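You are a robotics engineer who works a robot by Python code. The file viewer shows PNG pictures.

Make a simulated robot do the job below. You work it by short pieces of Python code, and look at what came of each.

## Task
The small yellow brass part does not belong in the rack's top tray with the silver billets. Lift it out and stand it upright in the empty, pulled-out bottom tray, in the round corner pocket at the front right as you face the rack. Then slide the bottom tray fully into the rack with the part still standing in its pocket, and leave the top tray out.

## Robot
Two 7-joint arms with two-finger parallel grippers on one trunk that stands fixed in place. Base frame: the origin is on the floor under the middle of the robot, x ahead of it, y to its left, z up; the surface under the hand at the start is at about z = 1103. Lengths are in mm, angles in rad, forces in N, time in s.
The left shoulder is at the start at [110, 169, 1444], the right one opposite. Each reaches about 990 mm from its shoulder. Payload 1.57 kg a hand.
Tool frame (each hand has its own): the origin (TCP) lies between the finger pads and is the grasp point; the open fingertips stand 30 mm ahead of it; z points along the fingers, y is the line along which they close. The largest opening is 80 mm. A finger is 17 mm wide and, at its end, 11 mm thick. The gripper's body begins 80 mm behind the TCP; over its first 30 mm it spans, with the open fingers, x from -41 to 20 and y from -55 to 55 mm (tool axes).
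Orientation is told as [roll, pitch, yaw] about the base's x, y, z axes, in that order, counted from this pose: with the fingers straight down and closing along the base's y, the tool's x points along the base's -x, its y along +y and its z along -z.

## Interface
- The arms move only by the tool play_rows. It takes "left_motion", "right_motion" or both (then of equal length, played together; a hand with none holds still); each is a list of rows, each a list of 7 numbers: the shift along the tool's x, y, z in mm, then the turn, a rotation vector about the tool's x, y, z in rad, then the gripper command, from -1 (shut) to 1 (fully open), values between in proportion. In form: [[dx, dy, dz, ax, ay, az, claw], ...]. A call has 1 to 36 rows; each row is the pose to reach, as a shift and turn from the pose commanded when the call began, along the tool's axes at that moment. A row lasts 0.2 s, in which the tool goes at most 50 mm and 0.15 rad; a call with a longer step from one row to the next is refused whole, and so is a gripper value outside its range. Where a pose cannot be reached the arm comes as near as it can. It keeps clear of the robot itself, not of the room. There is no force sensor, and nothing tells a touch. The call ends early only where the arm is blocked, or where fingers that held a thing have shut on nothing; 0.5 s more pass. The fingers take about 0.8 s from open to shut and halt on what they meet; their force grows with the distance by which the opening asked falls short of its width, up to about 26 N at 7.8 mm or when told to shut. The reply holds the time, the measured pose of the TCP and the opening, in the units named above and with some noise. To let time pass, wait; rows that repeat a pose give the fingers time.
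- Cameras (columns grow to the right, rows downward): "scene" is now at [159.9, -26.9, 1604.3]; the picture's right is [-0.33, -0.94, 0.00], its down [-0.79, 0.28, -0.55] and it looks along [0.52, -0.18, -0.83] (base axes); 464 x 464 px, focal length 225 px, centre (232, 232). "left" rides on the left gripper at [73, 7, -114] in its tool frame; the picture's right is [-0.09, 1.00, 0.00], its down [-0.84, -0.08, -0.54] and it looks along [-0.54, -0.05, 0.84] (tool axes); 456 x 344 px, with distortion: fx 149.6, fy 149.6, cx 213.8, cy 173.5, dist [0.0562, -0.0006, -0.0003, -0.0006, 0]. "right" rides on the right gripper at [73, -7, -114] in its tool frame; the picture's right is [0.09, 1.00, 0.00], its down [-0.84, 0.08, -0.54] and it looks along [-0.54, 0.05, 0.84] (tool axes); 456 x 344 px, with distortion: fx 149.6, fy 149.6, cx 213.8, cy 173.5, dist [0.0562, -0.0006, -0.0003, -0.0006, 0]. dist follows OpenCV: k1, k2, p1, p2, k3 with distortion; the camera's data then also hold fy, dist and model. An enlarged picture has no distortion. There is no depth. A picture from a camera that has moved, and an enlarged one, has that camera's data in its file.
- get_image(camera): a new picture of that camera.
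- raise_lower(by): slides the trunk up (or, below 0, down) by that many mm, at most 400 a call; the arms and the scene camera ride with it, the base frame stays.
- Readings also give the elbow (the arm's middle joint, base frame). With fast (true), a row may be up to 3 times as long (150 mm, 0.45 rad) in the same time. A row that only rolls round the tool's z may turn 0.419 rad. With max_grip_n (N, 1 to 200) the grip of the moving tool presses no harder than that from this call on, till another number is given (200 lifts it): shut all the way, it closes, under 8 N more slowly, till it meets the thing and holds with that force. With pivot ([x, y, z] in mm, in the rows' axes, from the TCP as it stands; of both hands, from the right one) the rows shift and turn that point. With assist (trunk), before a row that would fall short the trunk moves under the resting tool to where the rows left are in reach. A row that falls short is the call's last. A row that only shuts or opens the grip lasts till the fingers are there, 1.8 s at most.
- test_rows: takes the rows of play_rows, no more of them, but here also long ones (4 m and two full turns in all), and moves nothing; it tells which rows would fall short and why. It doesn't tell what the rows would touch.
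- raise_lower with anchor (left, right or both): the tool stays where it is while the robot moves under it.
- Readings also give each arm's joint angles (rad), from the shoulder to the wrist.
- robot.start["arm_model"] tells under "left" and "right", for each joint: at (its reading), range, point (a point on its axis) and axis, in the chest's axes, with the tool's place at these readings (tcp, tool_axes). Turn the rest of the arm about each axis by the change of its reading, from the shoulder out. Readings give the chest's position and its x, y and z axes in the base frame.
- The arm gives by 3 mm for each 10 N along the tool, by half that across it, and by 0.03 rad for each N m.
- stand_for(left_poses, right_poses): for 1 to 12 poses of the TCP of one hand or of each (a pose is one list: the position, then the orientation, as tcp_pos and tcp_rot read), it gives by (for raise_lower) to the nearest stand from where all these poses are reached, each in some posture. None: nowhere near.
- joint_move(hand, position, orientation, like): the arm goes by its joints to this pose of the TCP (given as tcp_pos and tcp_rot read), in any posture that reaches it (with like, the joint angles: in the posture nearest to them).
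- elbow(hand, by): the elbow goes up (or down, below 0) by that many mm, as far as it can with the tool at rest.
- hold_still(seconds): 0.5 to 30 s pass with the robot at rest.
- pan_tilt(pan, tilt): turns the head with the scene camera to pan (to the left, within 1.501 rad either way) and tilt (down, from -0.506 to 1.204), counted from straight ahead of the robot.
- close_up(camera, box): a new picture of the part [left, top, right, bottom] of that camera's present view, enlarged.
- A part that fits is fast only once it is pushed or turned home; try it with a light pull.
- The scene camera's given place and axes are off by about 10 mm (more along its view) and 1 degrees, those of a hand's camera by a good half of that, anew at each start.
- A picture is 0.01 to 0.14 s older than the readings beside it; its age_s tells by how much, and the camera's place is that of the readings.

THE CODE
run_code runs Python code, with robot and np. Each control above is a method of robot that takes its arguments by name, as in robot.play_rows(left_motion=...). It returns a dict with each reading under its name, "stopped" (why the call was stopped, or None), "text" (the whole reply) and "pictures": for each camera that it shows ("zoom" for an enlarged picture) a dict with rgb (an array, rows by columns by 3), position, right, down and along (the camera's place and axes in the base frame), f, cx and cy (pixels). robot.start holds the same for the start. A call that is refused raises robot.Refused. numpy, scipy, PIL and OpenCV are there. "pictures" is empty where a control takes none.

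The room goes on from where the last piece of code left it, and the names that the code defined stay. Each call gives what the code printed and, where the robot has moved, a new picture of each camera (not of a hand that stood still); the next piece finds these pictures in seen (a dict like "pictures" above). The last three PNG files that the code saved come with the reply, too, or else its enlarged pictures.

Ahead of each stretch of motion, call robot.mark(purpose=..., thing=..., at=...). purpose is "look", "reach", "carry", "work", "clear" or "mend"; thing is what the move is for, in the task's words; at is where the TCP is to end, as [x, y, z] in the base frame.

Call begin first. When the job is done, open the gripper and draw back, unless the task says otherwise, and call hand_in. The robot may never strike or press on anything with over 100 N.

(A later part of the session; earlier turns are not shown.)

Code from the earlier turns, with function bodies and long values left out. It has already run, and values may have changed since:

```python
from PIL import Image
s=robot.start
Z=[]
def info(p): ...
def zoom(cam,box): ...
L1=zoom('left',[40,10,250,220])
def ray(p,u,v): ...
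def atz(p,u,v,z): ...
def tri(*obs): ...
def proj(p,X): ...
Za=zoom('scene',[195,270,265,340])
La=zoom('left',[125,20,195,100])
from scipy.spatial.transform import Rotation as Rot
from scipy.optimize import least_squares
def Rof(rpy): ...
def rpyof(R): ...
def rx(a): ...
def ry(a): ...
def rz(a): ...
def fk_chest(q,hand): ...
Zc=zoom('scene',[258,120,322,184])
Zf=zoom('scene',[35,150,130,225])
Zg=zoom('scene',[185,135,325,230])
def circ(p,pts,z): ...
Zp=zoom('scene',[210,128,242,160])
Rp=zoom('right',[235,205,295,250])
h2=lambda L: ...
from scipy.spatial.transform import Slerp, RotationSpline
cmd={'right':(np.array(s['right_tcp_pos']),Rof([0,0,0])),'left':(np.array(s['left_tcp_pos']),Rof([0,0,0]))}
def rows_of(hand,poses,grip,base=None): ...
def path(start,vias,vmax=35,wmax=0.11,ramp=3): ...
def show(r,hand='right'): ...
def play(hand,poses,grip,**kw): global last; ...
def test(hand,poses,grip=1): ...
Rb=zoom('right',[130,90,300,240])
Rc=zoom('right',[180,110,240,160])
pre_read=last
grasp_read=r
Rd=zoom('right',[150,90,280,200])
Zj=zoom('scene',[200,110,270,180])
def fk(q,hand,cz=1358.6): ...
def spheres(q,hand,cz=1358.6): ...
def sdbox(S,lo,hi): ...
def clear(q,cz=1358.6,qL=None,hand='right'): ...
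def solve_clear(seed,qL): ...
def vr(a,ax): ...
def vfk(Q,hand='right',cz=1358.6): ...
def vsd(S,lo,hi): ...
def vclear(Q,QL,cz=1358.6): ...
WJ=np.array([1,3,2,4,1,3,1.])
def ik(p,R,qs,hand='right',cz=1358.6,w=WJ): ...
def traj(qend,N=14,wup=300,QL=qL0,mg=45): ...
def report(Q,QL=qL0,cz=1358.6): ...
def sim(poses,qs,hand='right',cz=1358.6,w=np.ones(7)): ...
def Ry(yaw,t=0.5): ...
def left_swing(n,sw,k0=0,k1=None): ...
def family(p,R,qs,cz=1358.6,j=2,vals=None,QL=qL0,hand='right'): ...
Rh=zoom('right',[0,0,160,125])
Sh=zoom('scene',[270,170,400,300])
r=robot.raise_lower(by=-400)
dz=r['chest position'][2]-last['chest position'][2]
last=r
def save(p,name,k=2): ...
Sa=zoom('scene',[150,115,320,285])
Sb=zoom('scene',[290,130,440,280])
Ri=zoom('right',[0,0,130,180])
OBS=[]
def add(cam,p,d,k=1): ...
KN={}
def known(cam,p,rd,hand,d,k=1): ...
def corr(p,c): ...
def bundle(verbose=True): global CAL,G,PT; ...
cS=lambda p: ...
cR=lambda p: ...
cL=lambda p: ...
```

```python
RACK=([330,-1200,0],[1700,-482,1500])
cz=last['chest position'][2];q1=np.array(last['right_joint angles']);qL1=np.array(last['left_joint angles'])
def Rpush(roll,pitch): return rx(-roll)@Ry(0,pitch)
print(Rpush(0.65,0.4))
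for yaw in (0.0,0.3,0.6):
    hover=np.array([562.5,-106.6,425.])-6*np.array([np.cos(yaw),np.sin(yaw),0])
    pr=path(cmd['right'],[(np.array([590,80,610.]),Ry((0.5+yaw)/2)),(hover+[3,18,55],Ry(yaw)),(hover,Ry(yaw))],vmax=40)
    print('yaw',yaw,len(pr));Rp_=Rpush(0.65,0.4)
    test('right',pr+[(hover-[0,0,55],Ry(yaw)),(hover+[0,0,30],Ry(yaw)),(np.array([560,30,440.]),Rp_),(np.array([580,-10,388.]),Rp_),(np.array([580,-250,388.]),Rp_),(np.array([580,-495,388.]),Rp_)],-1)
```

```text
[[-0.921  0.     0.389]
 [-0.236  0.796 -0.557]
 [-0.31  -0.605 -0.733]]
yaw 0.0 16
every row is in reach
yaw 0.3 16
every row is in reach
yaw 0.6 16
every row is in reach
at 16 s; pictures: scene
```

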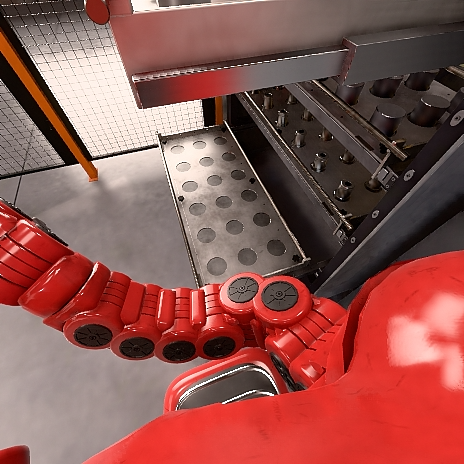

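```python
yaw=0.1;Rpl=Ry(yaw)
hover=np.array([562.5,-106.6,425.])-6*np.array([np.cos(yaw),np.sin(yaw),0])
pr=path(cmd['right'],[(np.array([575,80,610.]),Ry(0.3)),(hover+[3,18,55],Rpl),(hover,Rpl)],vmax=38,ramp=3)
if 'every row' in test('right',pr,-1)['text']:
    robot.mark(purpose='carry',thing='small yellow brass part, to the front right corner pocket of the bottom tray',at=[float(hover[0]),float(hover[1]),376.])
    r=play('right',pr,-1);hover_read=r
    Rj=zoom('right',[140,50,290,190]);save(Rj,'a.png')
    Sc=zoom('scene',[185,225,275,315]);save(Sc,'b.png')
    Rk=zoom('right',[240,0,456,220]);save(Rk,'c.png')
```

```text
every row is in reach
t 21.0 stopped None 
 pos [556.2, -106.1, 426.8] rot [0.004, -0.499, 0.098] w 33.6 
 q [0.124, -0.005, -0.447, 0.489, -0.672, -0.452, -0.525] elbow [252.3, -45.5, 640.5] chest [1.4, 0.6, 958.6] cmd [ 556.53  -107.199  425.   ]
2.56 times; it has an f, cx and cy of its own {'position': array([ 437.4, -125.3,  492.1]), 'right': array([-0.18 ,  0.983, -0.042]), 'down': array([0.465, 0.123, 0.877]), 'along': array([ 0.867,  0.138, -0.479]), 'f': 382.5, 'cx': 224.8, 'cy': 304.7, 'age_s': 0.038} (347, 456, 3)
5.15 times; it has an f, cx and cy of its own {'position': array([ 157.5,  -24.5, 1204.3]), 'right': array([-0.331, -0.944,  0.002]), 'down': array([-0.786,  0.275, -0.553]), 'along': array([ 0.521, -0.185, -0.833]), 'f': 1161.4, 'cx': 242.3, 'cy': 36.1, 'age_s': 0.031} (464, 464, 3)
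1.66 times; it has an f, cx and cy of its own {'position': array([ 437.4, -125.3,  492.1]), 'right': array([-0.18 ,  0.983, -0.042]), 'down': array([0.465, 0.123, 0.877]), 'along': array([ 0.867,  0.138, -0.479]), 'f': 248.6, 'cx': 91.3, 'cy': 270.0, 'age_s': 0.038} (347, 456, 3)
at 21 s; pictures: scene, right, a.png, b.png, c.png
```

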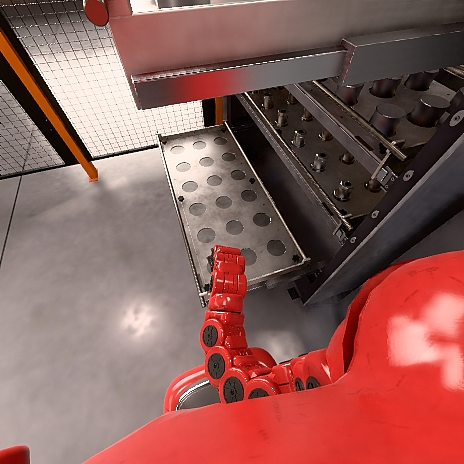

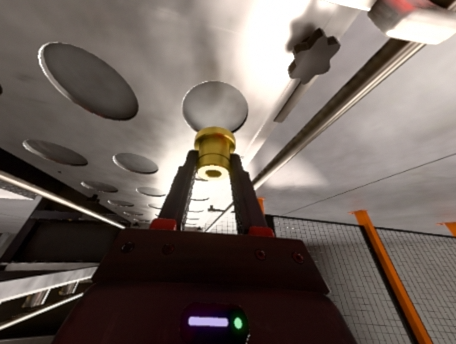

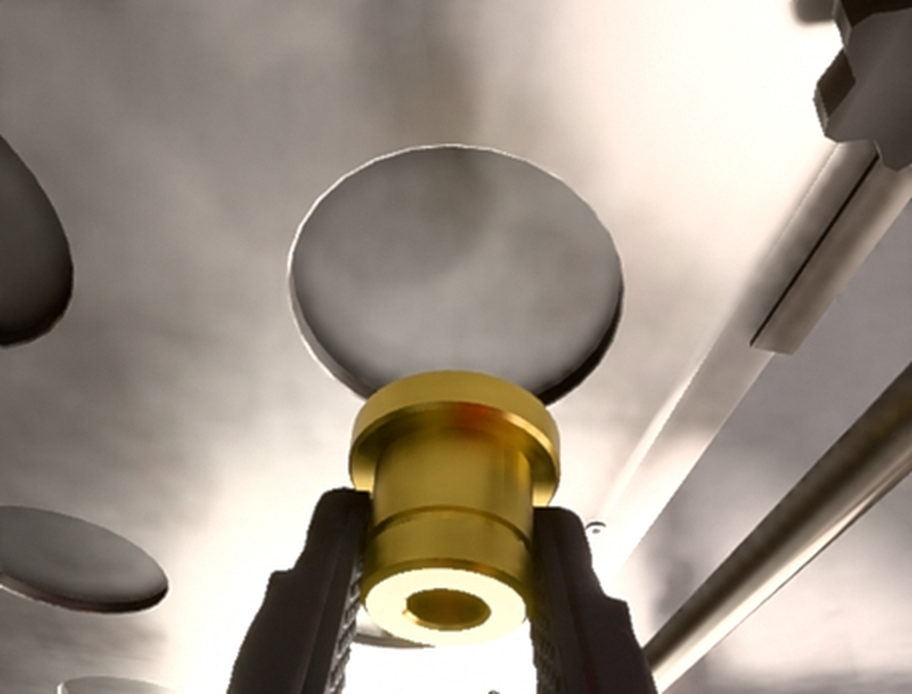

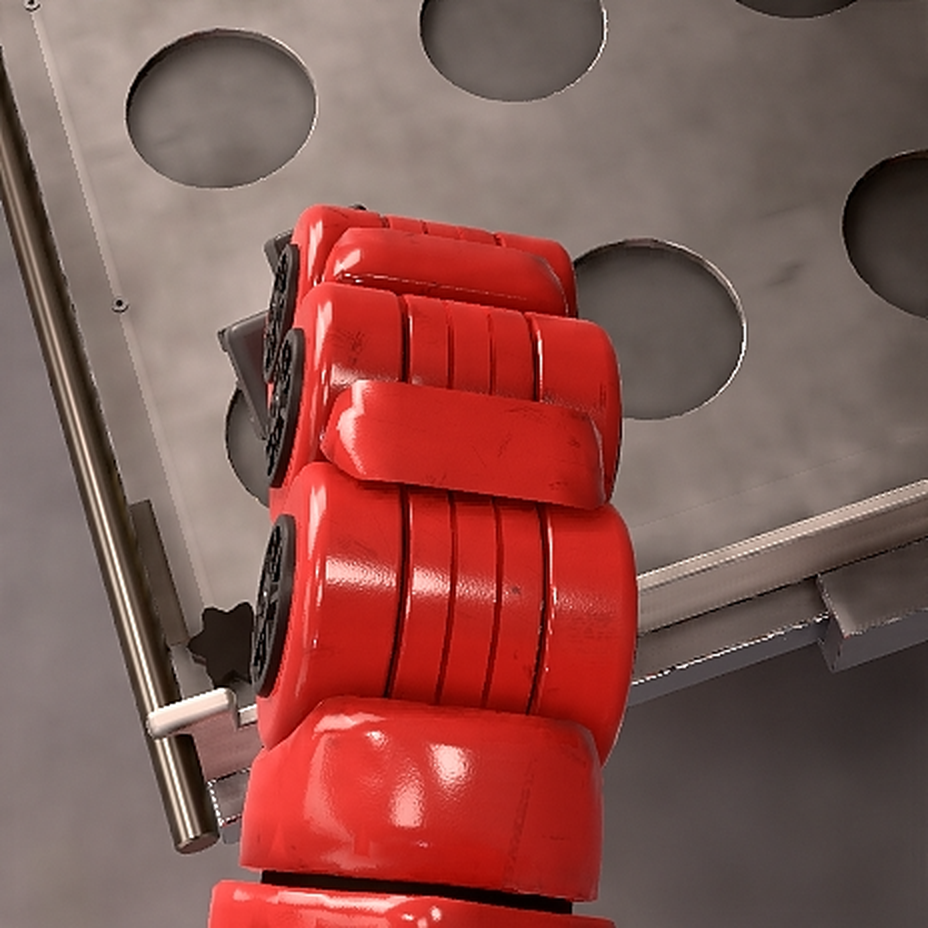

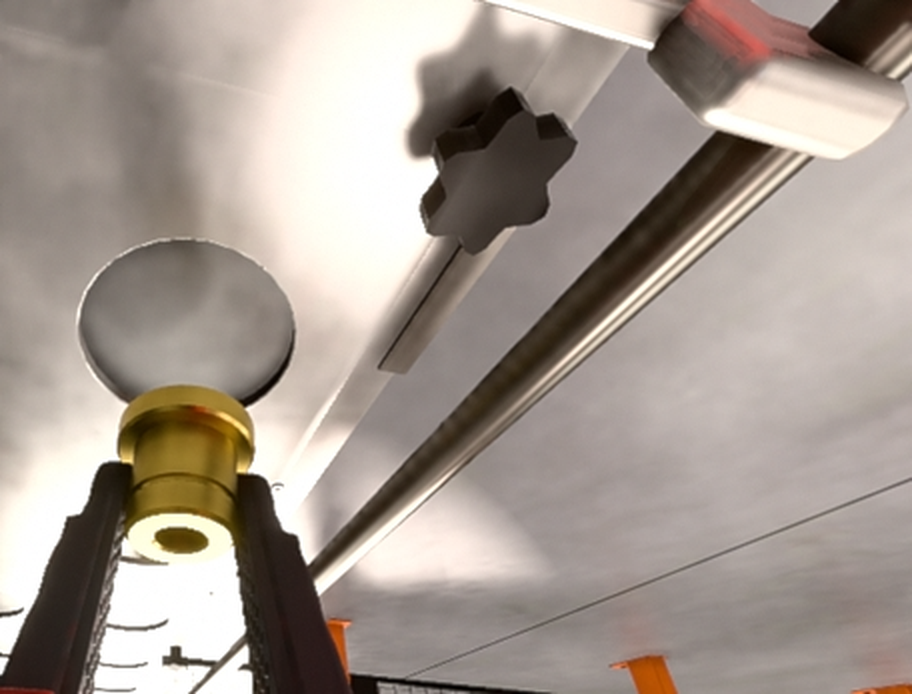

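```python
hovR=seen['right']
rim=h2([(288,270),(310,207),(370,161),(450,144),(540,168),(600,220),(624,285),(605,352),(560,400),(315,360),(355,395)])
for z in (331,334,337,340): print(z,circ(cR(Rj),rim,z))
Rl=zoom('right',[20,25,165,185]);save(Rl,'a.png')
Rm_=zoom('right',[105,140,165,185]);save(Rm_,'b.png')
Rn=zoom('right',[175,100,260,190]);save(Rn,'c.png')
```

```text
331 (array([ 568.976, -107.781]), np.float64(87.07712833362581), np.float64(0.46005758709744526))
334 (array([ 566.433, -108.1  ]), np.float64(85.4835133902345), np.float64(0.4516379864686684))
337 (array([ 563.89, -108.42]), np.float64(83.88989844684531), np.float64(0.44321838583707773))
340 (array([ 561.348, -108.739]), np.float64(82.29628350345267), np.float64(0.43479878520845006))
2.28 times; it has an f, cx and cy of its own {'position': array([ 437.4, -125.3,  492.1]), 'right': array([-0.18 ,  0.983, -0.042]), 'down': array([0.465, 0.123, 0.877]), 'along': array([ 0.867,  0.138, -0.479]), 'f': 341.1, 'cx': 484.7, 'cy': 320.6, 'age_s': 0.038} (347, 456, 3)
7.76 times; it has an f, cx and cy of its own {'position': array([ 437.4, -125.3,  492.1]), 'right': array([-0.18 ,  0.983, -0.042]), 'down': array([0.465, 0.123, 0.877]), 'along': array([ 0.867,  0.138, -0.479]), 'f': 1161.6, 'cx': 826.2, 'cy': 257.9, 'age_s': 0.038} (347, 456, 3)
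3.90 times; it has an f, cx and cy of its own {'position': array([ 437.4, -125.3,  492.1]), 'right': array([-0.18 ,  0.983, -0.042]), 'down': array([0.465, 0.123, 0.877]), 'along': array([ 0.867,  0.138, -0.479]), 'f': 583.3, 'cx': 213.6, 'cy': 282.6, 'age_s': 0.038} (347, 456, 3)
at 21 s; pictures: a.png, b.png, c.png
```

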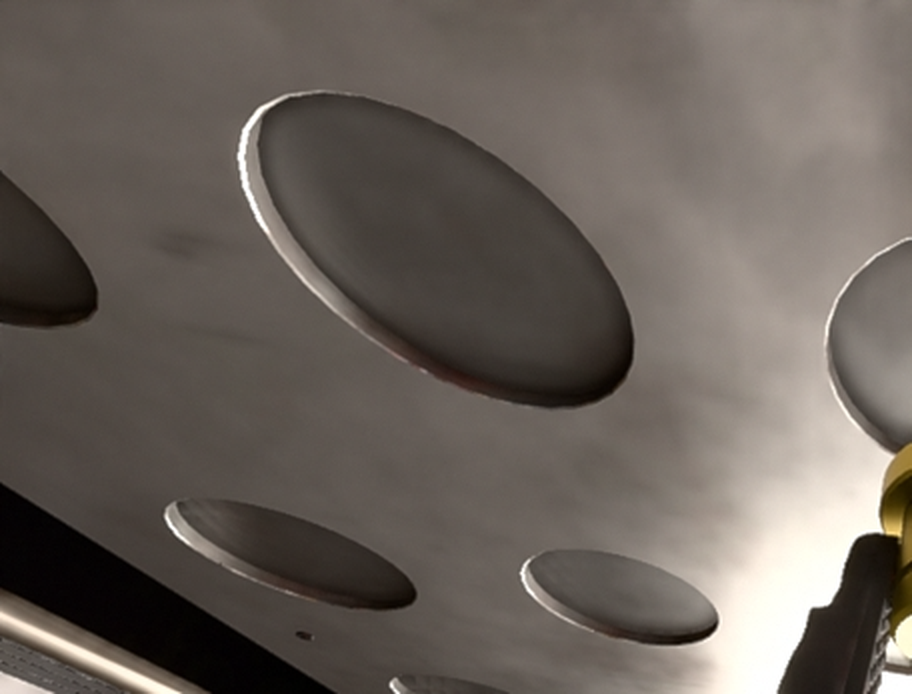

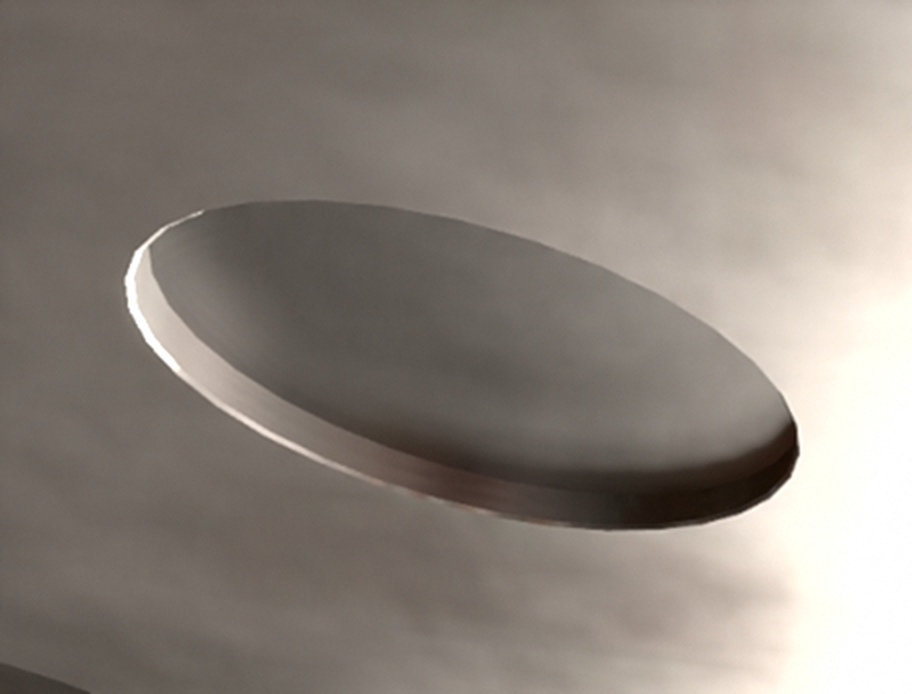

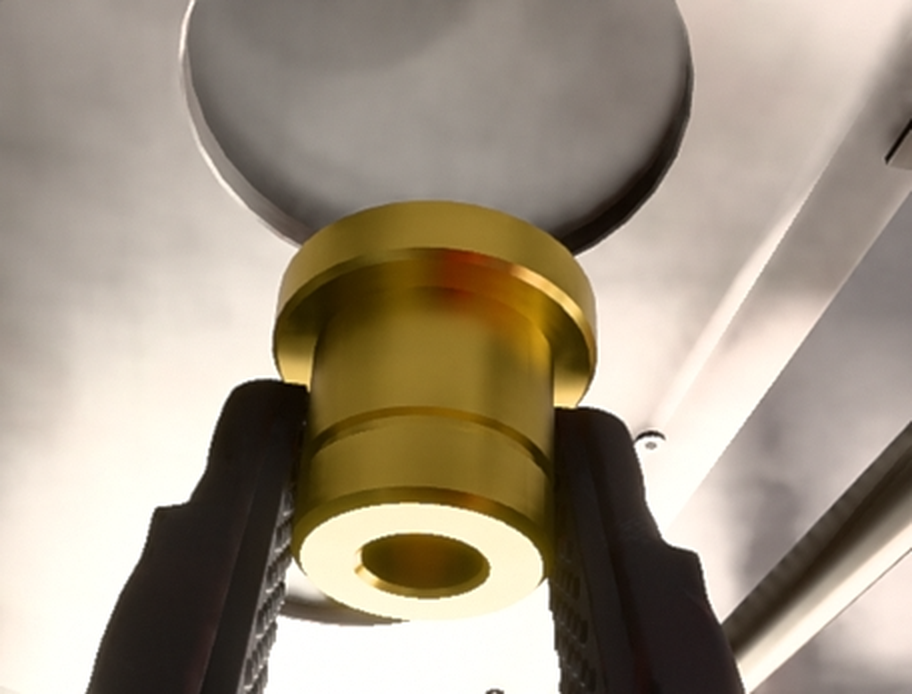

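```python
top_=h2([(126,290),(170,372),(270,440),(430,500),(600,531),(730,518),(799,450),(720,332),(540,243),(310,200),(200,212)])
print('rim',circ(cR(Rm_),top_,337))
for z in (333,331,329): print(z,circ(cR(Rm_),h2([(150,255),(190,330),(280,400),(440,461),(600,493),(720,485),(785,447)]),z))
for z in (334,337,340):
    a=circ(cR(Rj),rim,z);b=circ(cR(Rl),h2([(238,155),(270,100),(330,90),(450,140),(560,225),(633,345),(600,398),(540,408),(420,372),(300,280)]),z);c=circ(cR(Rm_),top_,z)
    print(z,a[0]-b[0],c[0]-b[0],a[1],b[1],c[1])
for z in (421,424,427,430): print('top',z,circ(cR(Rn),h2([(300,553),(543,570),(425,503),(420,619),(340,515),(505,525),(335,597),(505,604)]),z)[:2])
for z in (378,381,384): print('base',z,circ(cR(Rn),h2([(283,280),(310,241),(370,209),(440,200),(510,215),(565,250),(592,295)]),z)[:2])
```

```text
rim (array([ 726.213, -243.761]), np.float64(84.80030483406803), np.float64(0.64053388129404))
333 (array([ 722.714, -242.433]), np.float64(81.55211869393281), np.float64(0.9478249073714622))
331 (array([ 726.329, -243.881]), np.float64(82.55940889941077), np.float64(0.9595319575424952))
329 (array([ 729.944, -245.329]), np.float64(83.56669910489914), np.float64(0.9712390077218913))
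334 [ -0.877 139.022] [164.529   1.11 ] 85.4835133902345 84.56237781834439 86.4112143176763
337 [ -0.861 136.431] [161.462   1.09 ] 83.88989844684531 82.98593502141627 84.80030483406803
340 [ -0.844 133.839] [158.394   1.069] 82.29628350345267 81.40949222449237 83.18939535044811
top 421 (array([ 566.341, -105.673]), np.float64(32.19447096103777))
top 424 (array([ 560.809, -106.466]), np.float64(30.887943978816864))
top 427 (array([ 555.278, -107.259]), np.float64(29.581416996613708))
top 430 (array([ 549.746, -108.052]), np.float64(28.274890014385473))
base 378 (array([ 566.504, -105.474]), np.float64(47.13661050156766))
base 381 (array([ 563.002, -105.981]), np.float64(45.92719158098591))
base 384 (array([ 559.501, -106.487]), np.float64(44.71777266040725))
at 21 s; pictures: none, as the robot has not moved
```

```python
place=np.array([hover[0]+1,hover[1]-1.5,374.5])
robot.mark(purpose='carry',thing='small yellow brass part, set down in the front right corner pocket',at=place.tolist())
fr=[0.12,0.34,0.58,0.76,0.88,0.95,1.0]
r=play('right',[(hover+(place-hover)*a,Rpl) for a in fr],-1);place_read=r
Ro=zoom('right',[160,95,275,195]);save(Ro,'a.png')
Rp2=zoom('right',[240,0,456,220]);save(Rp2,'c.png')
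```

```text
t 22.8 stopped None 
 pos [557.2, -106.7, 377.0] rot [0.004, -0.499, 0.098] w 33.6 
 q [0.253, -0.016, -0.41, 0.429, -0.583, -0.394, -0.501] elbow [252.5, -57.5, 616.9] chest [1.3, 0.6, 958.6] cmd [ 557.53  -108.699  374.5  ]
3.51 times; it has an f, cx and cy of its own {'position': array([ 438.5, -125.3,  442.5]), 'right': array([-0.179,  0.983, -0.041]), 'down': array([0.463, 0.121, 0.878]), 'along': array([ 0.868,  0.138, -0.477]), 'f': 525.4, 'cx': 215.0, 'cy': 271.3, 'age_s': 0.047} (347, 456, 3)
1.66 times; it has an f, cx and cy of its own {'position': array([ 438.5, -125.3,  442.5]), 'right': array([-0.179,  0.983, -0.041]), 'down': array([0.463, 0.121, 0.878]), 'along': array([ 0.868,  0.138, -0.477]), 'f': 248.6, 'cx': 91.3, 'cy': 270.0, 'age_s': 0.047} (347, 456, 3)
at 23 s; pictures: scene, right, a.png, c.png
```

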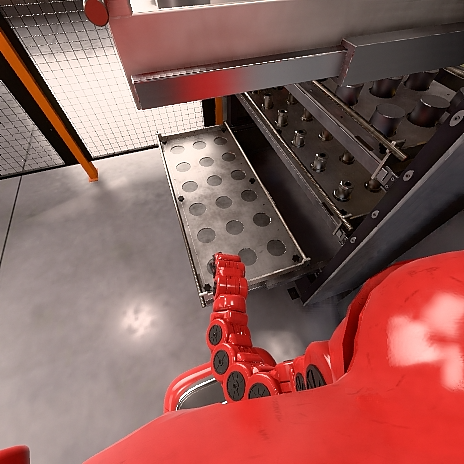

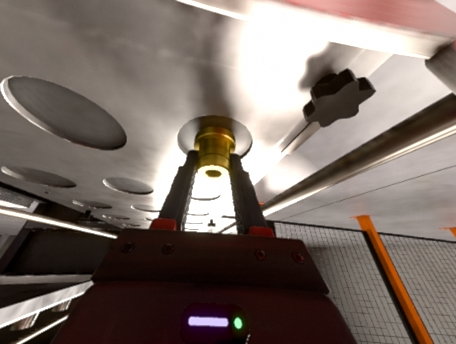

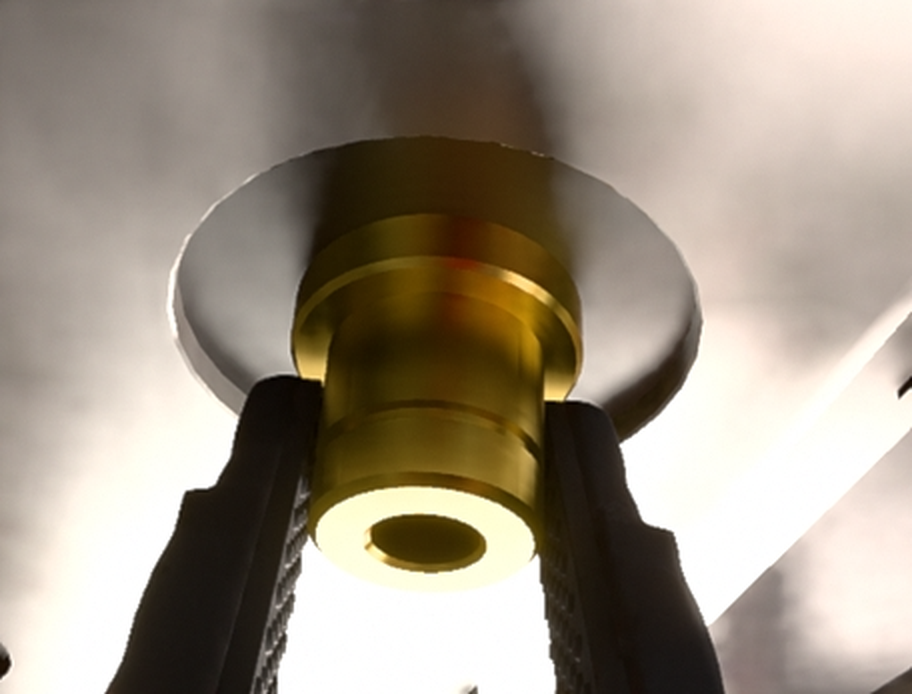

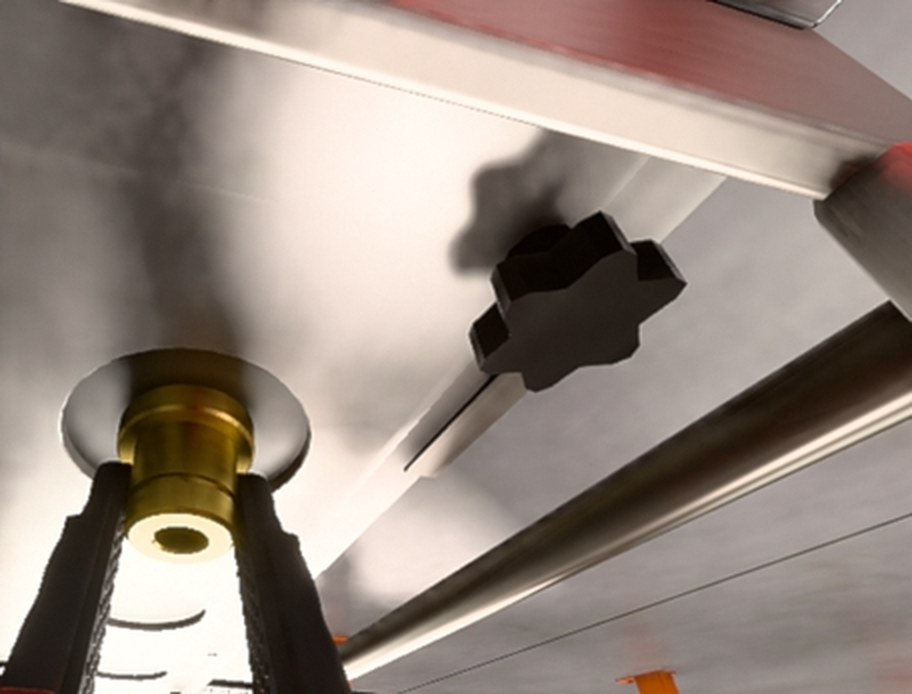

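```python
rim2=h2([(168,300),(190,230),(260,171),(340,143),(420,136),(520,146),(610,184),(680,255),(704,320),(680,385),(630,438),(190,368),(236,413)])
for z in (333,335,337,339): print(z,circ(cR(Rj),rim,z)[:2],circ(cR(Ro),rim2,z)[:2])
for z in (329,331,333): print('base',z,circ(cR(Ro),h2([(302,280),(325,249),(380,220),(440,212),(510,227),(555,258),(578,295)]),z)[:2])
def barplane(p,a,b):
    o,d1=ray(p,*a);_,d2=ray(p,*b);n=np.cross(d1,d2);return o,n/np.linalg.norm(n)
def yzline(p,pts):
    an=[]
    for u,v in pts:
        o,d=ray(p,u,v);an.append(np.arctan2(d[1],-d[2]))
    return o[1:],np.array(an)
V=[]
for p,e1,e2 in [(cR(Rk),[(715,134),(520,345),(315,556)],[(812,155),(560,385),(322,594)]),(cR(Rp2),[(890,300),(620,468),(342,642)],[(912,425),(630,554),(351,678)]),(cS(Sc),[(0,157),(90,510),(175,845)],[(0,42),(110,445),(216,835)])]:
    o,a1=yzline(p,h2(e1));o,a2=yzline(p,h2(e2));print(o,a1,a2);V.append((o,(a1.mean()+a2.mean())/2,abs(a1.mean()-a2.mean())/2))
A=np.array([[np.cos(a),np.sin(a)] for o,a,w in V]);b=np.array([A[i]@V[i][0] for i in range(3)])
c=np.linalg.lstsq(A,b,rcond=None)[0];print('bar y,z',c,A@c-b,[2*np.linalg.norm(c-o)*np.sin(w) for o,a,w in V])
print('tab',tri((cR(Rk),203,187),(cR(Rp2),217,238)),'edge',atz(cR(Rk),300,40,331),atz(cR(Rp2),345,108,331),'knob',tri((cR(Rk),251,90),(cR(Rp2),294,165)))
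```

```text
333 (array([ 567.281, -107.994]), np.float64(86.01471837136937)) (array([ 569.986, -105.537]), np.float64(87.49032319980445))
335 (array([ 565.585, -108.207]), np.float64(84.95230840911748)) (array([ 567.513, -105.888]), np.float64(85.932250512027))
337 (array([ 563.89, -108.42]), np.float64(83.88989844684531)) (array([ 565.04 , -106.238]), np.float64(84.3741778242253))
339 (array([ 562.195, -108.632]), np.float64(82.82748848457598)) (array([ 562.567, -106.589]), np.float64(82.81610513643453))
base 329 (array([ 567.085, -105.474]), np.float64(46.78307740333905))
base 331 (array([ 564.747, -105.813]), np.float64(45.97859361429342))
base 333 (array([ 562.409, -106.153]), np.float64(45.17410982523632))
[-125.217  494.924] [0.714 0.72  0.713] [0.808 0.817 0.819]
[-125.215  445.306] [0.989 0.989 0.994] [1.12  1.122 1.116]
[ -33.496 1194.721] [0.028 0.031 0.033] [0.012 0.014 0.016]
bar y,z [-15.629 382.246] [ 1.01  -0.795 -0.336] [np.float64(15.62164045241101), np.float64(16.211165736291555), np.float64(13.452676746499947)]
tab (array([551.793, -23.771, 343.978]), [0.3, 0.3]) edge [466.826 -21.898 331.   ] [472.463 -15.403 331.   ] knob (array([474.953, -53.945, 373.573]), [0.3, 0.3])
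at 23 s; pictures: none, as the robot has not moved
```

```python
Rh_=Rpush(0.65,0.4);bar=np.array([590,-15.6,382.2]);grip=bar-12*Rh_[:,2]+[0,-1,-1.5]
mid=Slerp([0,1],Rot.from_matrix([Rpl,Rh_]))
ph=path((place,Rpl),[(place+[-2,0,48],Rpl),(np.array([556,-55,460.]),mid(0.45).as_matrix()),(np.array([559,12,454.]),mid(0.88).as_matrix()),(grip-45*Rh_[:,2],Rh_),(grip,Rh_)],vmax=24,wmax=0.13,ramp=2)
for p,R in ph:
    tips=np.array([p+R@[x,y,z] for x in(-8.5,8.5) for y in(-37,-26,26,37) for z in (30,15,0)])
    print(p.round(),'bar gap',round(np.linalg.norm(tips[:,1:]-bar[1:],axis=1).min()-8,1),'zmin',tips[:,2].min().round())
ok='every row' in test('right',ph+[(grip+[0,-240,0],Rh_),(grip+[0,-490,0],Rh_)],0.3)['text']
if ok:
    robot.mark(purpose='clear',thing='small yellow brass part',at=place.tolist())
    r=play('right',[(place,Rpl)],0.3)
    if r['right_width']>46:
        robot.mark(purpose='reach',thing="bottom tray's handle bar",at=grip.tolist())
        r=play('right',ph,0.3)
        Rq=zoom('right',[140,80,290,200]);save(Rq,'a.png')
        Sd=zoom('scene',[175,225,265,315]);save(Sd,'b.png')
```

```text
[ 557. -109.  384.] bar gap 47.3 zmin 354.0
[ 556. -109.  403.] bar gap 46.1 zmin 372.0
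[ 556. -108.  426.] bar gap 49.2 zmin 395.0
[556. -94. 444.] bar gap 44.3 zmin 409.0
[556. -73. 456.] bar gap 37.3 zmin 418.0
[556. -50. 460.] bar gap 30.2 zmin 419.0
[557. -27. 459.] bar gap 28.2 zmin 417.0
[557.  -3. 457.] bar gap 33.9 zmin 413.0
[560.  13. 450.] bar gap 35.4 zmin 404.0
[566.  15. 428.] bar gap 25.5 zmin 381.0
[575.  10. 407.] bar gap 13.3 zmin 360.0
[582.  -3. 395.] bar gap 15.3 zmin 348.0
[585. -10. 389.] bar gap 17.9 zmin 342.0
every row is in reach
t 23.5 stopped None 
 pos [557.7, -106.3, 377.1] rot [0.002, -0.499, 0.098] w 51.6 
 q [0.253, -0.014, -0.41, 0.429, -0.585, -0.394, -0.497] elbow [252.1, -59.9, 616.1] chest [1.1, 0.6, 958.7] cmd [ 557.53  -108.699  374.5  ]
t 26.6 stopped None 
 pos [585.8, -9.0, 390.6] rot [-0.692, -0.315, 0.251] w 51.6 
 q [-0.274, 0.232, -0.271, 0.14, -1.161, -0.497, 0.717] elbow [333.9, 29.4, 649.0] chest [1.4, 1.0, 958.8] cmd [585.327  -9.911 389.499]
2.94 times; it has an f, cx and cy of its own {'position': array([473.4,  33.9, 457.4]), 'right': array([-0.086,  0.77 , -0.632]), 'down': array([0.559, 0.562, 0.61 ]), 'along': array([ 0.825, -0.301, -0.479]), 'f': 439.7, 'cx': 224.3, 'cy': 269.0, 'age_s': 0.049} (347, 456, 3)
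5.15 times; it has an f, cx and cy of its own {'position': array([ 157.4,  -24. , 1204.4]), 'right': array([-0.331, -0.944,  0.003]), 'down': array([-0.786,  0.275, -0.553]), 'along': array([ 0.521, -0.185, -0.833]), 'f': 1161.4, 'cx': 293.9, 'cy': 36.1, 'age_s': 0.042} (464, 464, 3)
at 27 s; pictures: scene, right, a.png, b.png
```

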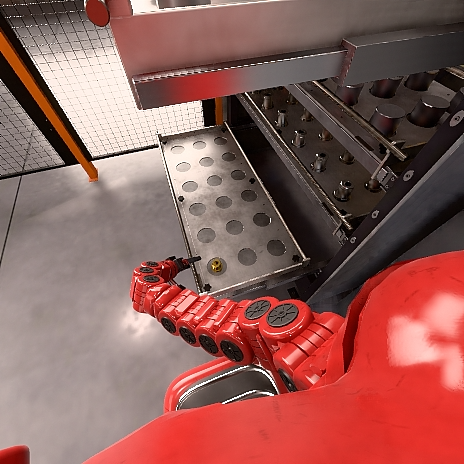

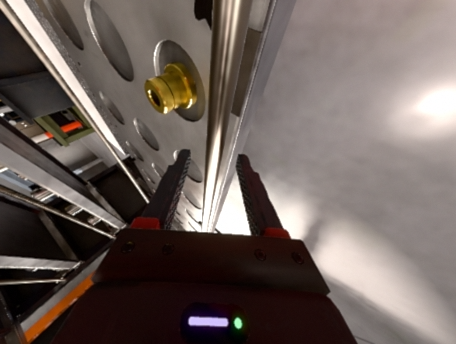

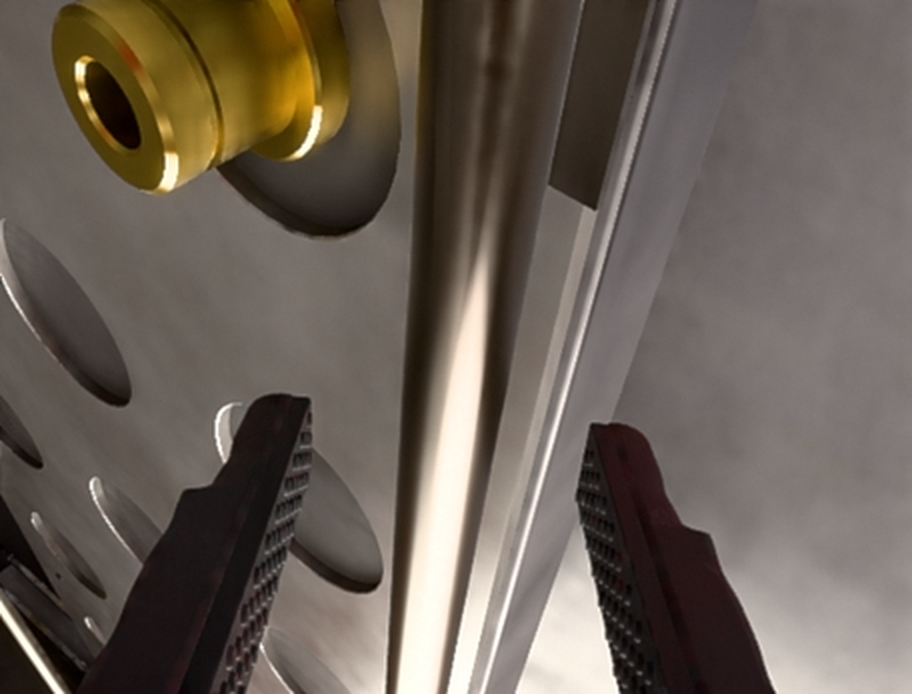

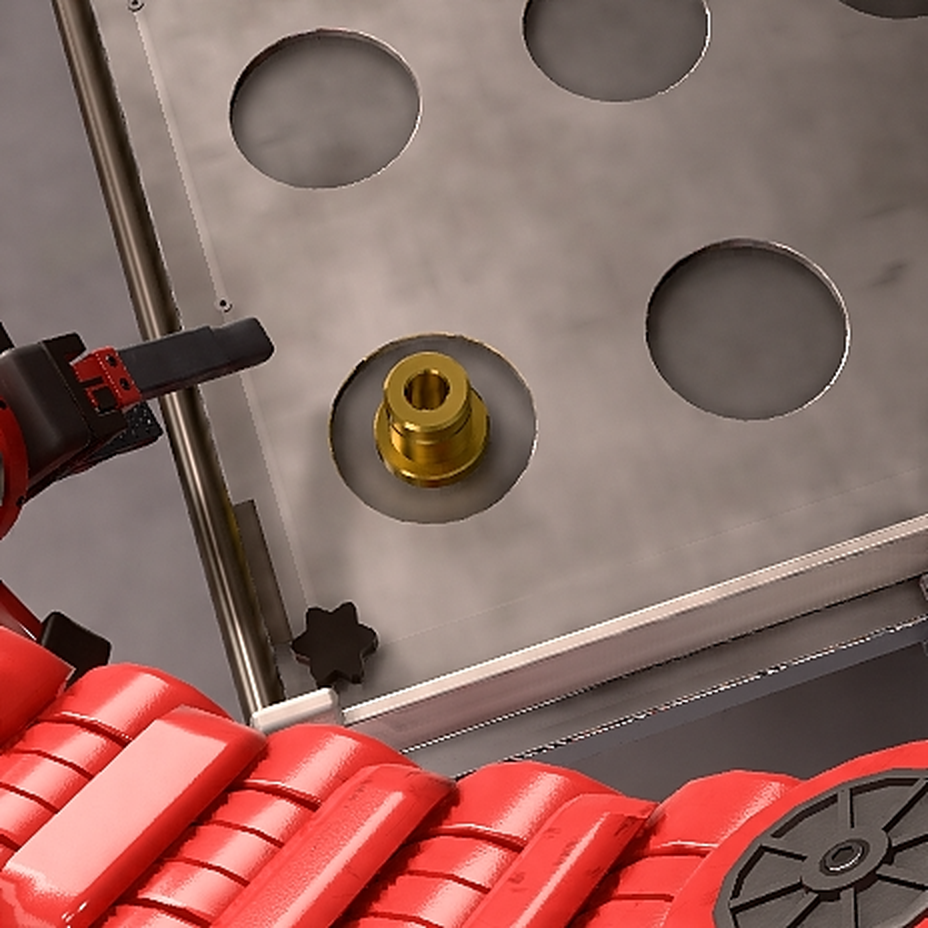

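```python
q2=np.array(last['right_joint angles'])
full=path(cmd['right'],[(grip+[0,-480,0],Rh_)],vmax=22,ramp=3)
Q,E=sim(full,q2,cz=cz,w=WJ);report(Q[::4],qL1,cz);report(Q[-1:],qL1,cz)
print('family');family(grip+[0,-480,0],Rh_,Q[-1],cz=cz,vals=[-0.6,-0.45,-0.3,-0.15,0,0.15],QL=qL1)
robot.mark(purpose='work',thing='bottom tray, slide it into the rack by its handle',at=(grip+[0,-480,0]).tolist())
r=play('right',[(grip,Rh_)],-1);bar_read=r
r=play('right',[(grip+[0,-d,0],Rh_) for d in (2,6,11)],-1)
Se=zoom('scene',[175,225,265,315]);save(Se,'b.png')
```

```text
[-0.25  0.22 -0.28  0.15 -1.19 -0.5   0.68] [585. -16. 389.] [-0.69 -0.32  0.25] {'top': 235, 'rack': 292, 'chest': -23, 'left': 199} col -68
[-0.12  0.14 -0.3   0.24 -1.3  -0.47  0.41] [585. -89. 389.] [-0.69 -0.32  0.25] {'top': 235, 'rack': 291, 'chest': -42, 'left': 199} col -141
[ 0.01  0.09 -0.3   0.31 -1.27 -0.42  0.15] [ 585. -175.  389.] [-0.69 -0.32  0.25] {'top': 235, 'rack': 261, 'chest': -64, 'left': 199} col -208
[ 0.18  0.06 -0.27  0.34 -1.14 -0.38 -0.08] [ 585. -261.  389.] [-0.69 -0.32  0.25] {'top': 235, 'rack': 176, 'chest': -57, 'left': 199} col -208
[ 0.36  0.06 -0.23  0.35 -0.97 -0.35 -0.3 ] [ 585. -346.  389.] [-0.69 -0.32  0.25] {'top': 235, 'rack': 90, 'chest': -42, 'left': 199} col -206
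[ 0.54  0.09 -0.19  0.33 -0.78 -0.32 -0.47] [ 585. -432.  389.] [-0.69 -0.32  0.25] {'top': 235, 'rack': 5, 'chest': -15, 'left': 199} col -174
[ 0.65  0.12 -0.16  0.3  -0.66 -0.3  -0.55] [ 585. -490.  389.] [-0.69 -0.32  0.25] {'top': 235, 'rack': -53, 'chest': 9, 'left': 199} col -156
[ 0.65  0.12 -0.16  0.3  -0.66 -0.3  -0.55] [ 585. -490.  389.] [-0.69 -0.32  0.25] {'top': 235, 'rack': -53, 'chest': 9, 'left': 199} col -156
family
[ 1.77 -0.01 -0.6   0.1  -1.92 -0.18 -0.43] [ 585. -490.  390.] [-0.69 -0.32  0.25] {'top': 235, 'rack': -53, 'chest': -19, 'left': 199} col -156
[ 1.19  0.08 -0.45  0.22 -1.21 -0.23 -0.62] [ 585. -490.  389.] [-0.69 -0.32  0.25] {'top': 235, 'rack': -53, 'chest': 7, 'left': 199} col -156
[ 0.88  0.11 -0.3   0.27 -0.88 -0.27 -0.62] [ 585. -490.  389.] [-0.69 -0.32  0.25] {'top': 235, 'rack': -53, 'chest': 9, 'left': 199} col -156
[ 0.64  0.12 -0.15  0.3  -0.64 -0.3  -0.55] [ 585. -490.  389.] [-0.69 -0.32  0.25] {'top': 235, 'rack': -53, 'chest': 9, 'left': 199} col -156
[ 0.43  0.12 -0.    0.31 -0.43 -0.33 -0.44] [ 585. -490.  389.] [-0.69 -0.32  0.25] {'top': 235, 'rack': -53, 'chest': 5, 'left': 199} col -156
[ 0.21  0.12  0.15  0.31 -0.22 -0.34 -0.31] [ 585. -490.  389.] [-0.69 -0.32  0.25] {'top': 235, 'rack': -53, 'chest': 1, 'left': 199} col -156
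t 27.6 stopped None 
 pos [583.8, -9.9, 392.3] rot [-0.693, -0.311, 0.251] w 15.9 
 q [-0.274, 0.232, -0.271, 0.14, -1.161, -0.499, 0.717] elbow [334.4, 28.7, 647.9] chest [1.2, 0.9, 958.8] cmd [585.327  -9.911 389.499]
t 28.8 stopped None 
 pos [584.9, -16.7, 392.0] rot [-0.679, -0.316, 0.253] w 15.8 
 q [-0.265, 0.213, -0.272, 0.166, -1.175, -0.496, 0.654] elbow [330.5, 20.7, 641.8] chest [3.4, 1.2, 958.7] cmd [585.327 -20.911 389.499]
5.15 times; it has an f, cx and cy of its own {'position': array([ 157.8,  -23.9, 1204.4]), 'right': array([-0.331, -0.944,  0.003]), 'down': array([-0.786,  0.275, -0.553]), 'along': array([ 0.521, -0.185, -0.833]), 'f': 1161.4, 'cx': 293.9, 'cy': 36.1, 'age_s': 0.042} (464, 464, 3)
at 29 s; pictures: scene, right, b.png
```

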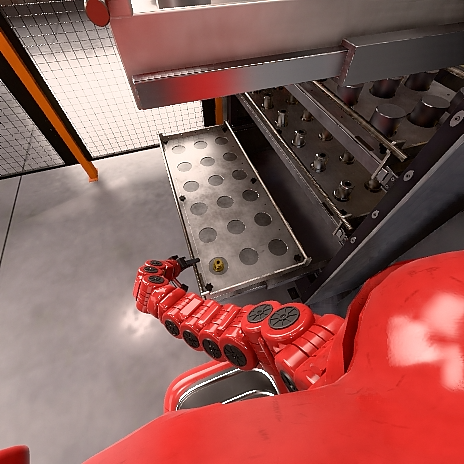

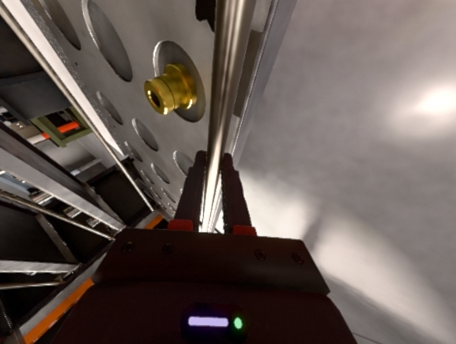

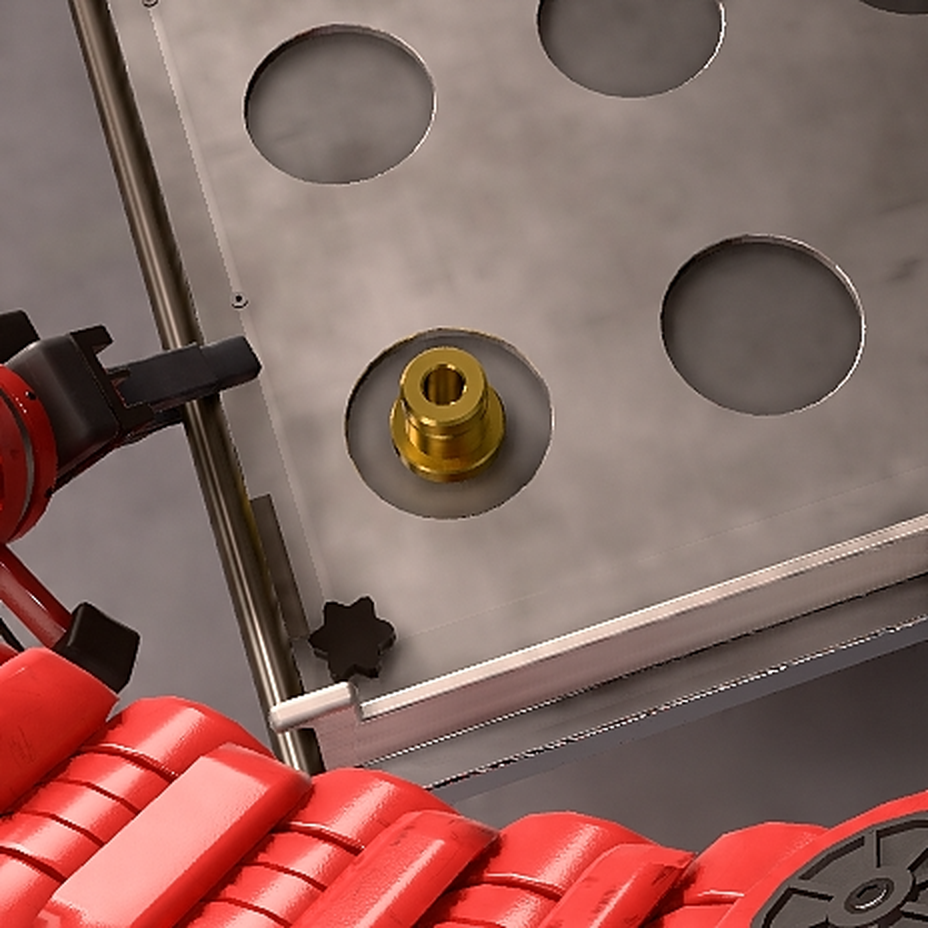

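```python
c,S_,t_,R_=vclear(Q[-1:],qL1,cz);print(c['rack'].round())
tgt=grip+[0,-462,1]
pp2=path(cmd['right'],[(tgt,Rh_)],vmax=20,ramp=4);print(len(pp2))
if 'every row' in test('right',pp2,-1)['text']:
    robot.mark(purpose='work',thing='bottom tray, slide it into the rack by its handle',at=(grip+[0,-480,0]).tolist())
    r=play('right',pp2,-1);near_read=r
    Sf=zoom('scene',[270,215,360,305]);save(Sf,'a.png')
    Rr=zoom('right',[0,0,300,260]);save(Rr,'b.png')
```

```text
[[310. 304. 291. 272. 256. 246. 225. 197. 167. 138. 118.  84.  50.  26.  -6.   9. -15. -53.]]
27
every row is in reach
t 34.6 stopped None 
 pos [586.3, -468.4, 391.7] rot [-0.681, -0.313, 0.25] w 15.8 
 q [0.466, 0.113, -0.063, 0.319, -0.538, -0.33, -0.449] elbow [317.1, -241.0, 590.7] chest [2.7, 0.3, 959.1] cmd [ 585.327 -471.911  390.499]
5.15 times; it has an f, cx and cy of its own {'position': array([ 157.6,  -24.8, 1204.8]), 'right': array([-0.331, -0.944,  0.002]), 'down': array([-0.786,  0.275, -0.553]), 'along': array([ 0.521, -0.184, -0.833]), 'f': 1161.4, 'cx': -195.9, 'cy': 87.6, 'age_s': 0.03} (464, 464, 3)
1.41 times; it has an f, cx and cy of its own {'position': array([ 474.1, -427.7,  457.5]), 'right': array([-0.089,  0.774, -0.627]), 'down': array([0.56 , 0.559, 0.611]), 'along': array([ 0.823, -0.297, -0.483]), 'f': 211.2, 'cx': 305.6, 'cy': 227.8, 'age_s': 0.037} (347, 456, 3)
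at 35 s; pictures: scene, right, a.png, b.png
```

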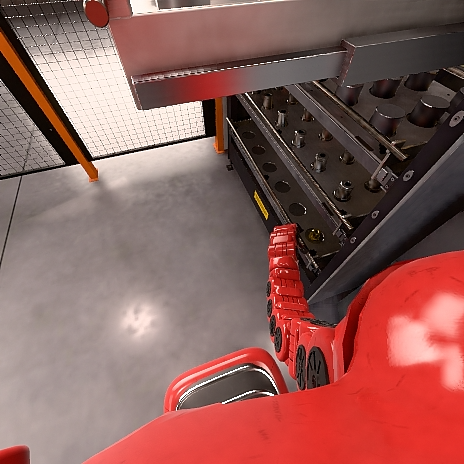

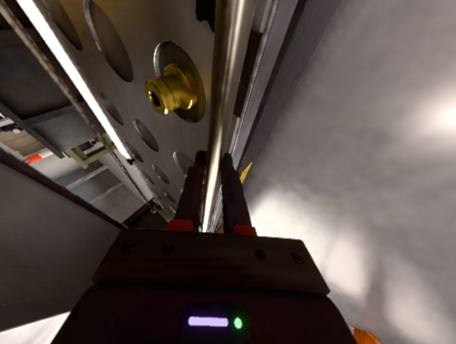

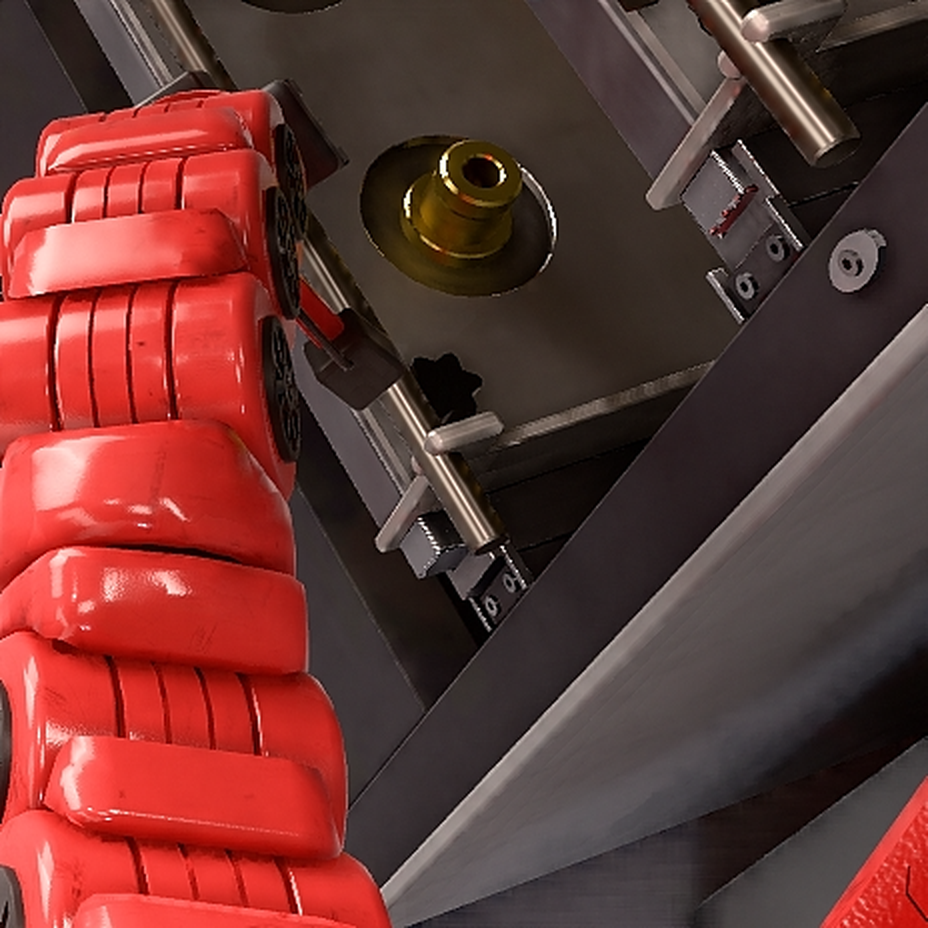

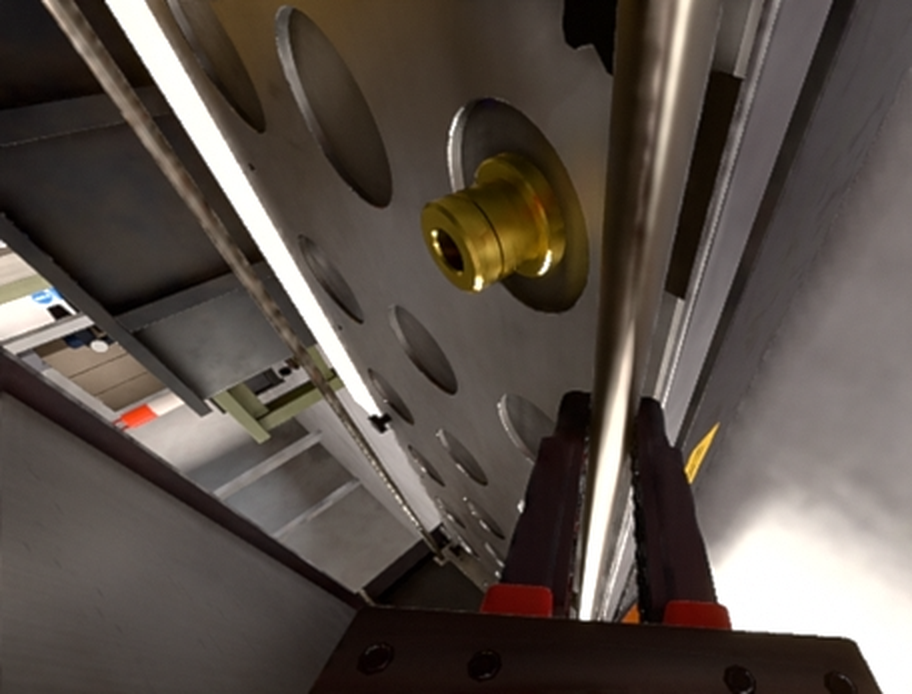

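```python
def atx(p,u,v,x):
    o,d=ray(p,u,v);return o+d*(x-o[0])/d[0]
for n,a,b,x in [('lever',(653,203),(383,546),446.4),('bracket',(753,27),(433,442),448.5),('bar end',(836,153),(491,545),405),('screw1',(777,248),(512,582),405),('screw2',(745,286),(492,606),405)]:
    A=atx(cS(Sf),a[0]/2,a[1]/2,x);B=atx(cS(Sf),b[0]/2,b[1]/2,x);C=atz(cS(Sf),b[0]/2,b[1]/2,A[2]-255);print(n,A,B,C,C-A)
```

```text
lever [ 446.4   -498.754  548.995] [ 446.4   -478.072  293.281] [ 446.178 -477.721  293.995] [  -0.222   21.033 -255.   ]
bracket [ 448.5   -492.649  645.257] [ 448.5   -470.642  390.072] [ 448.435 -470.543  390.257] [  -0.065   22.107 -255.   ]
bar end [ 405.    -494.144  638.484] [ 405.    -472.098  384.296] [ 405.239 -472.537  383.484] [   0.239   21.607 -255.   ]
screw1 [ 405.    -501.841  582.163] [ 405.    -502.586  326.853] [ 404.915 -502.419  327.163] [  -0.085   -0.578 -255.   ]
screw2 [ 405.    -500.971  559.658] [ 405.    -502.031  303.06 ] [ 404.573 -501.192  304.658] [  -0.427   -0.221 -255.   ]
at 35 s; pictures: none, as the robot has not moved
```

```python
p0=cmd['right'][0].copy()
robot.mark(purpose='work',thing='bottom tray, press it home',at=(p0+[0,-26,0]).tolist())
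r=play('right',[(p0+[0,-d,0],Rh_) for d in (3,9,15,20,23.5,26)],-1);home_read=r
Sg=zoom('scene',[270,215,360,305]);save(Sg,'a.png')
```

```text
t 36.0 stopped None 
 pos [585.7, -490.2, 392.5] rot [-0.678, -0.314, 0.25] w 15.8 
 q [0.501, 0.127, -0.047, 0.304, -0.482, -0.319, -0.482] elbow [319.3, -257.2, 594.9] chest [2.5, 0.8, 959.1] cmd [ 585.327 -497.911  390.499]
5.15 times; it has an f, cx and cy of its own {'position': array([ 157.3,  -24.2, 1204.9]), 'right': array([-0.331, -0.944,  0.002]), 'down': array([-0.786,  0.274, -0.553]), 'along': array([ 0.522, -0.185, -0.833]), 'f': 1161.4, 'cx': -195.9, 'cy': 87.6, 'age_s': 0.02} (464, 464, 3)
at 36 s; pictures: scene, right, a.png
```

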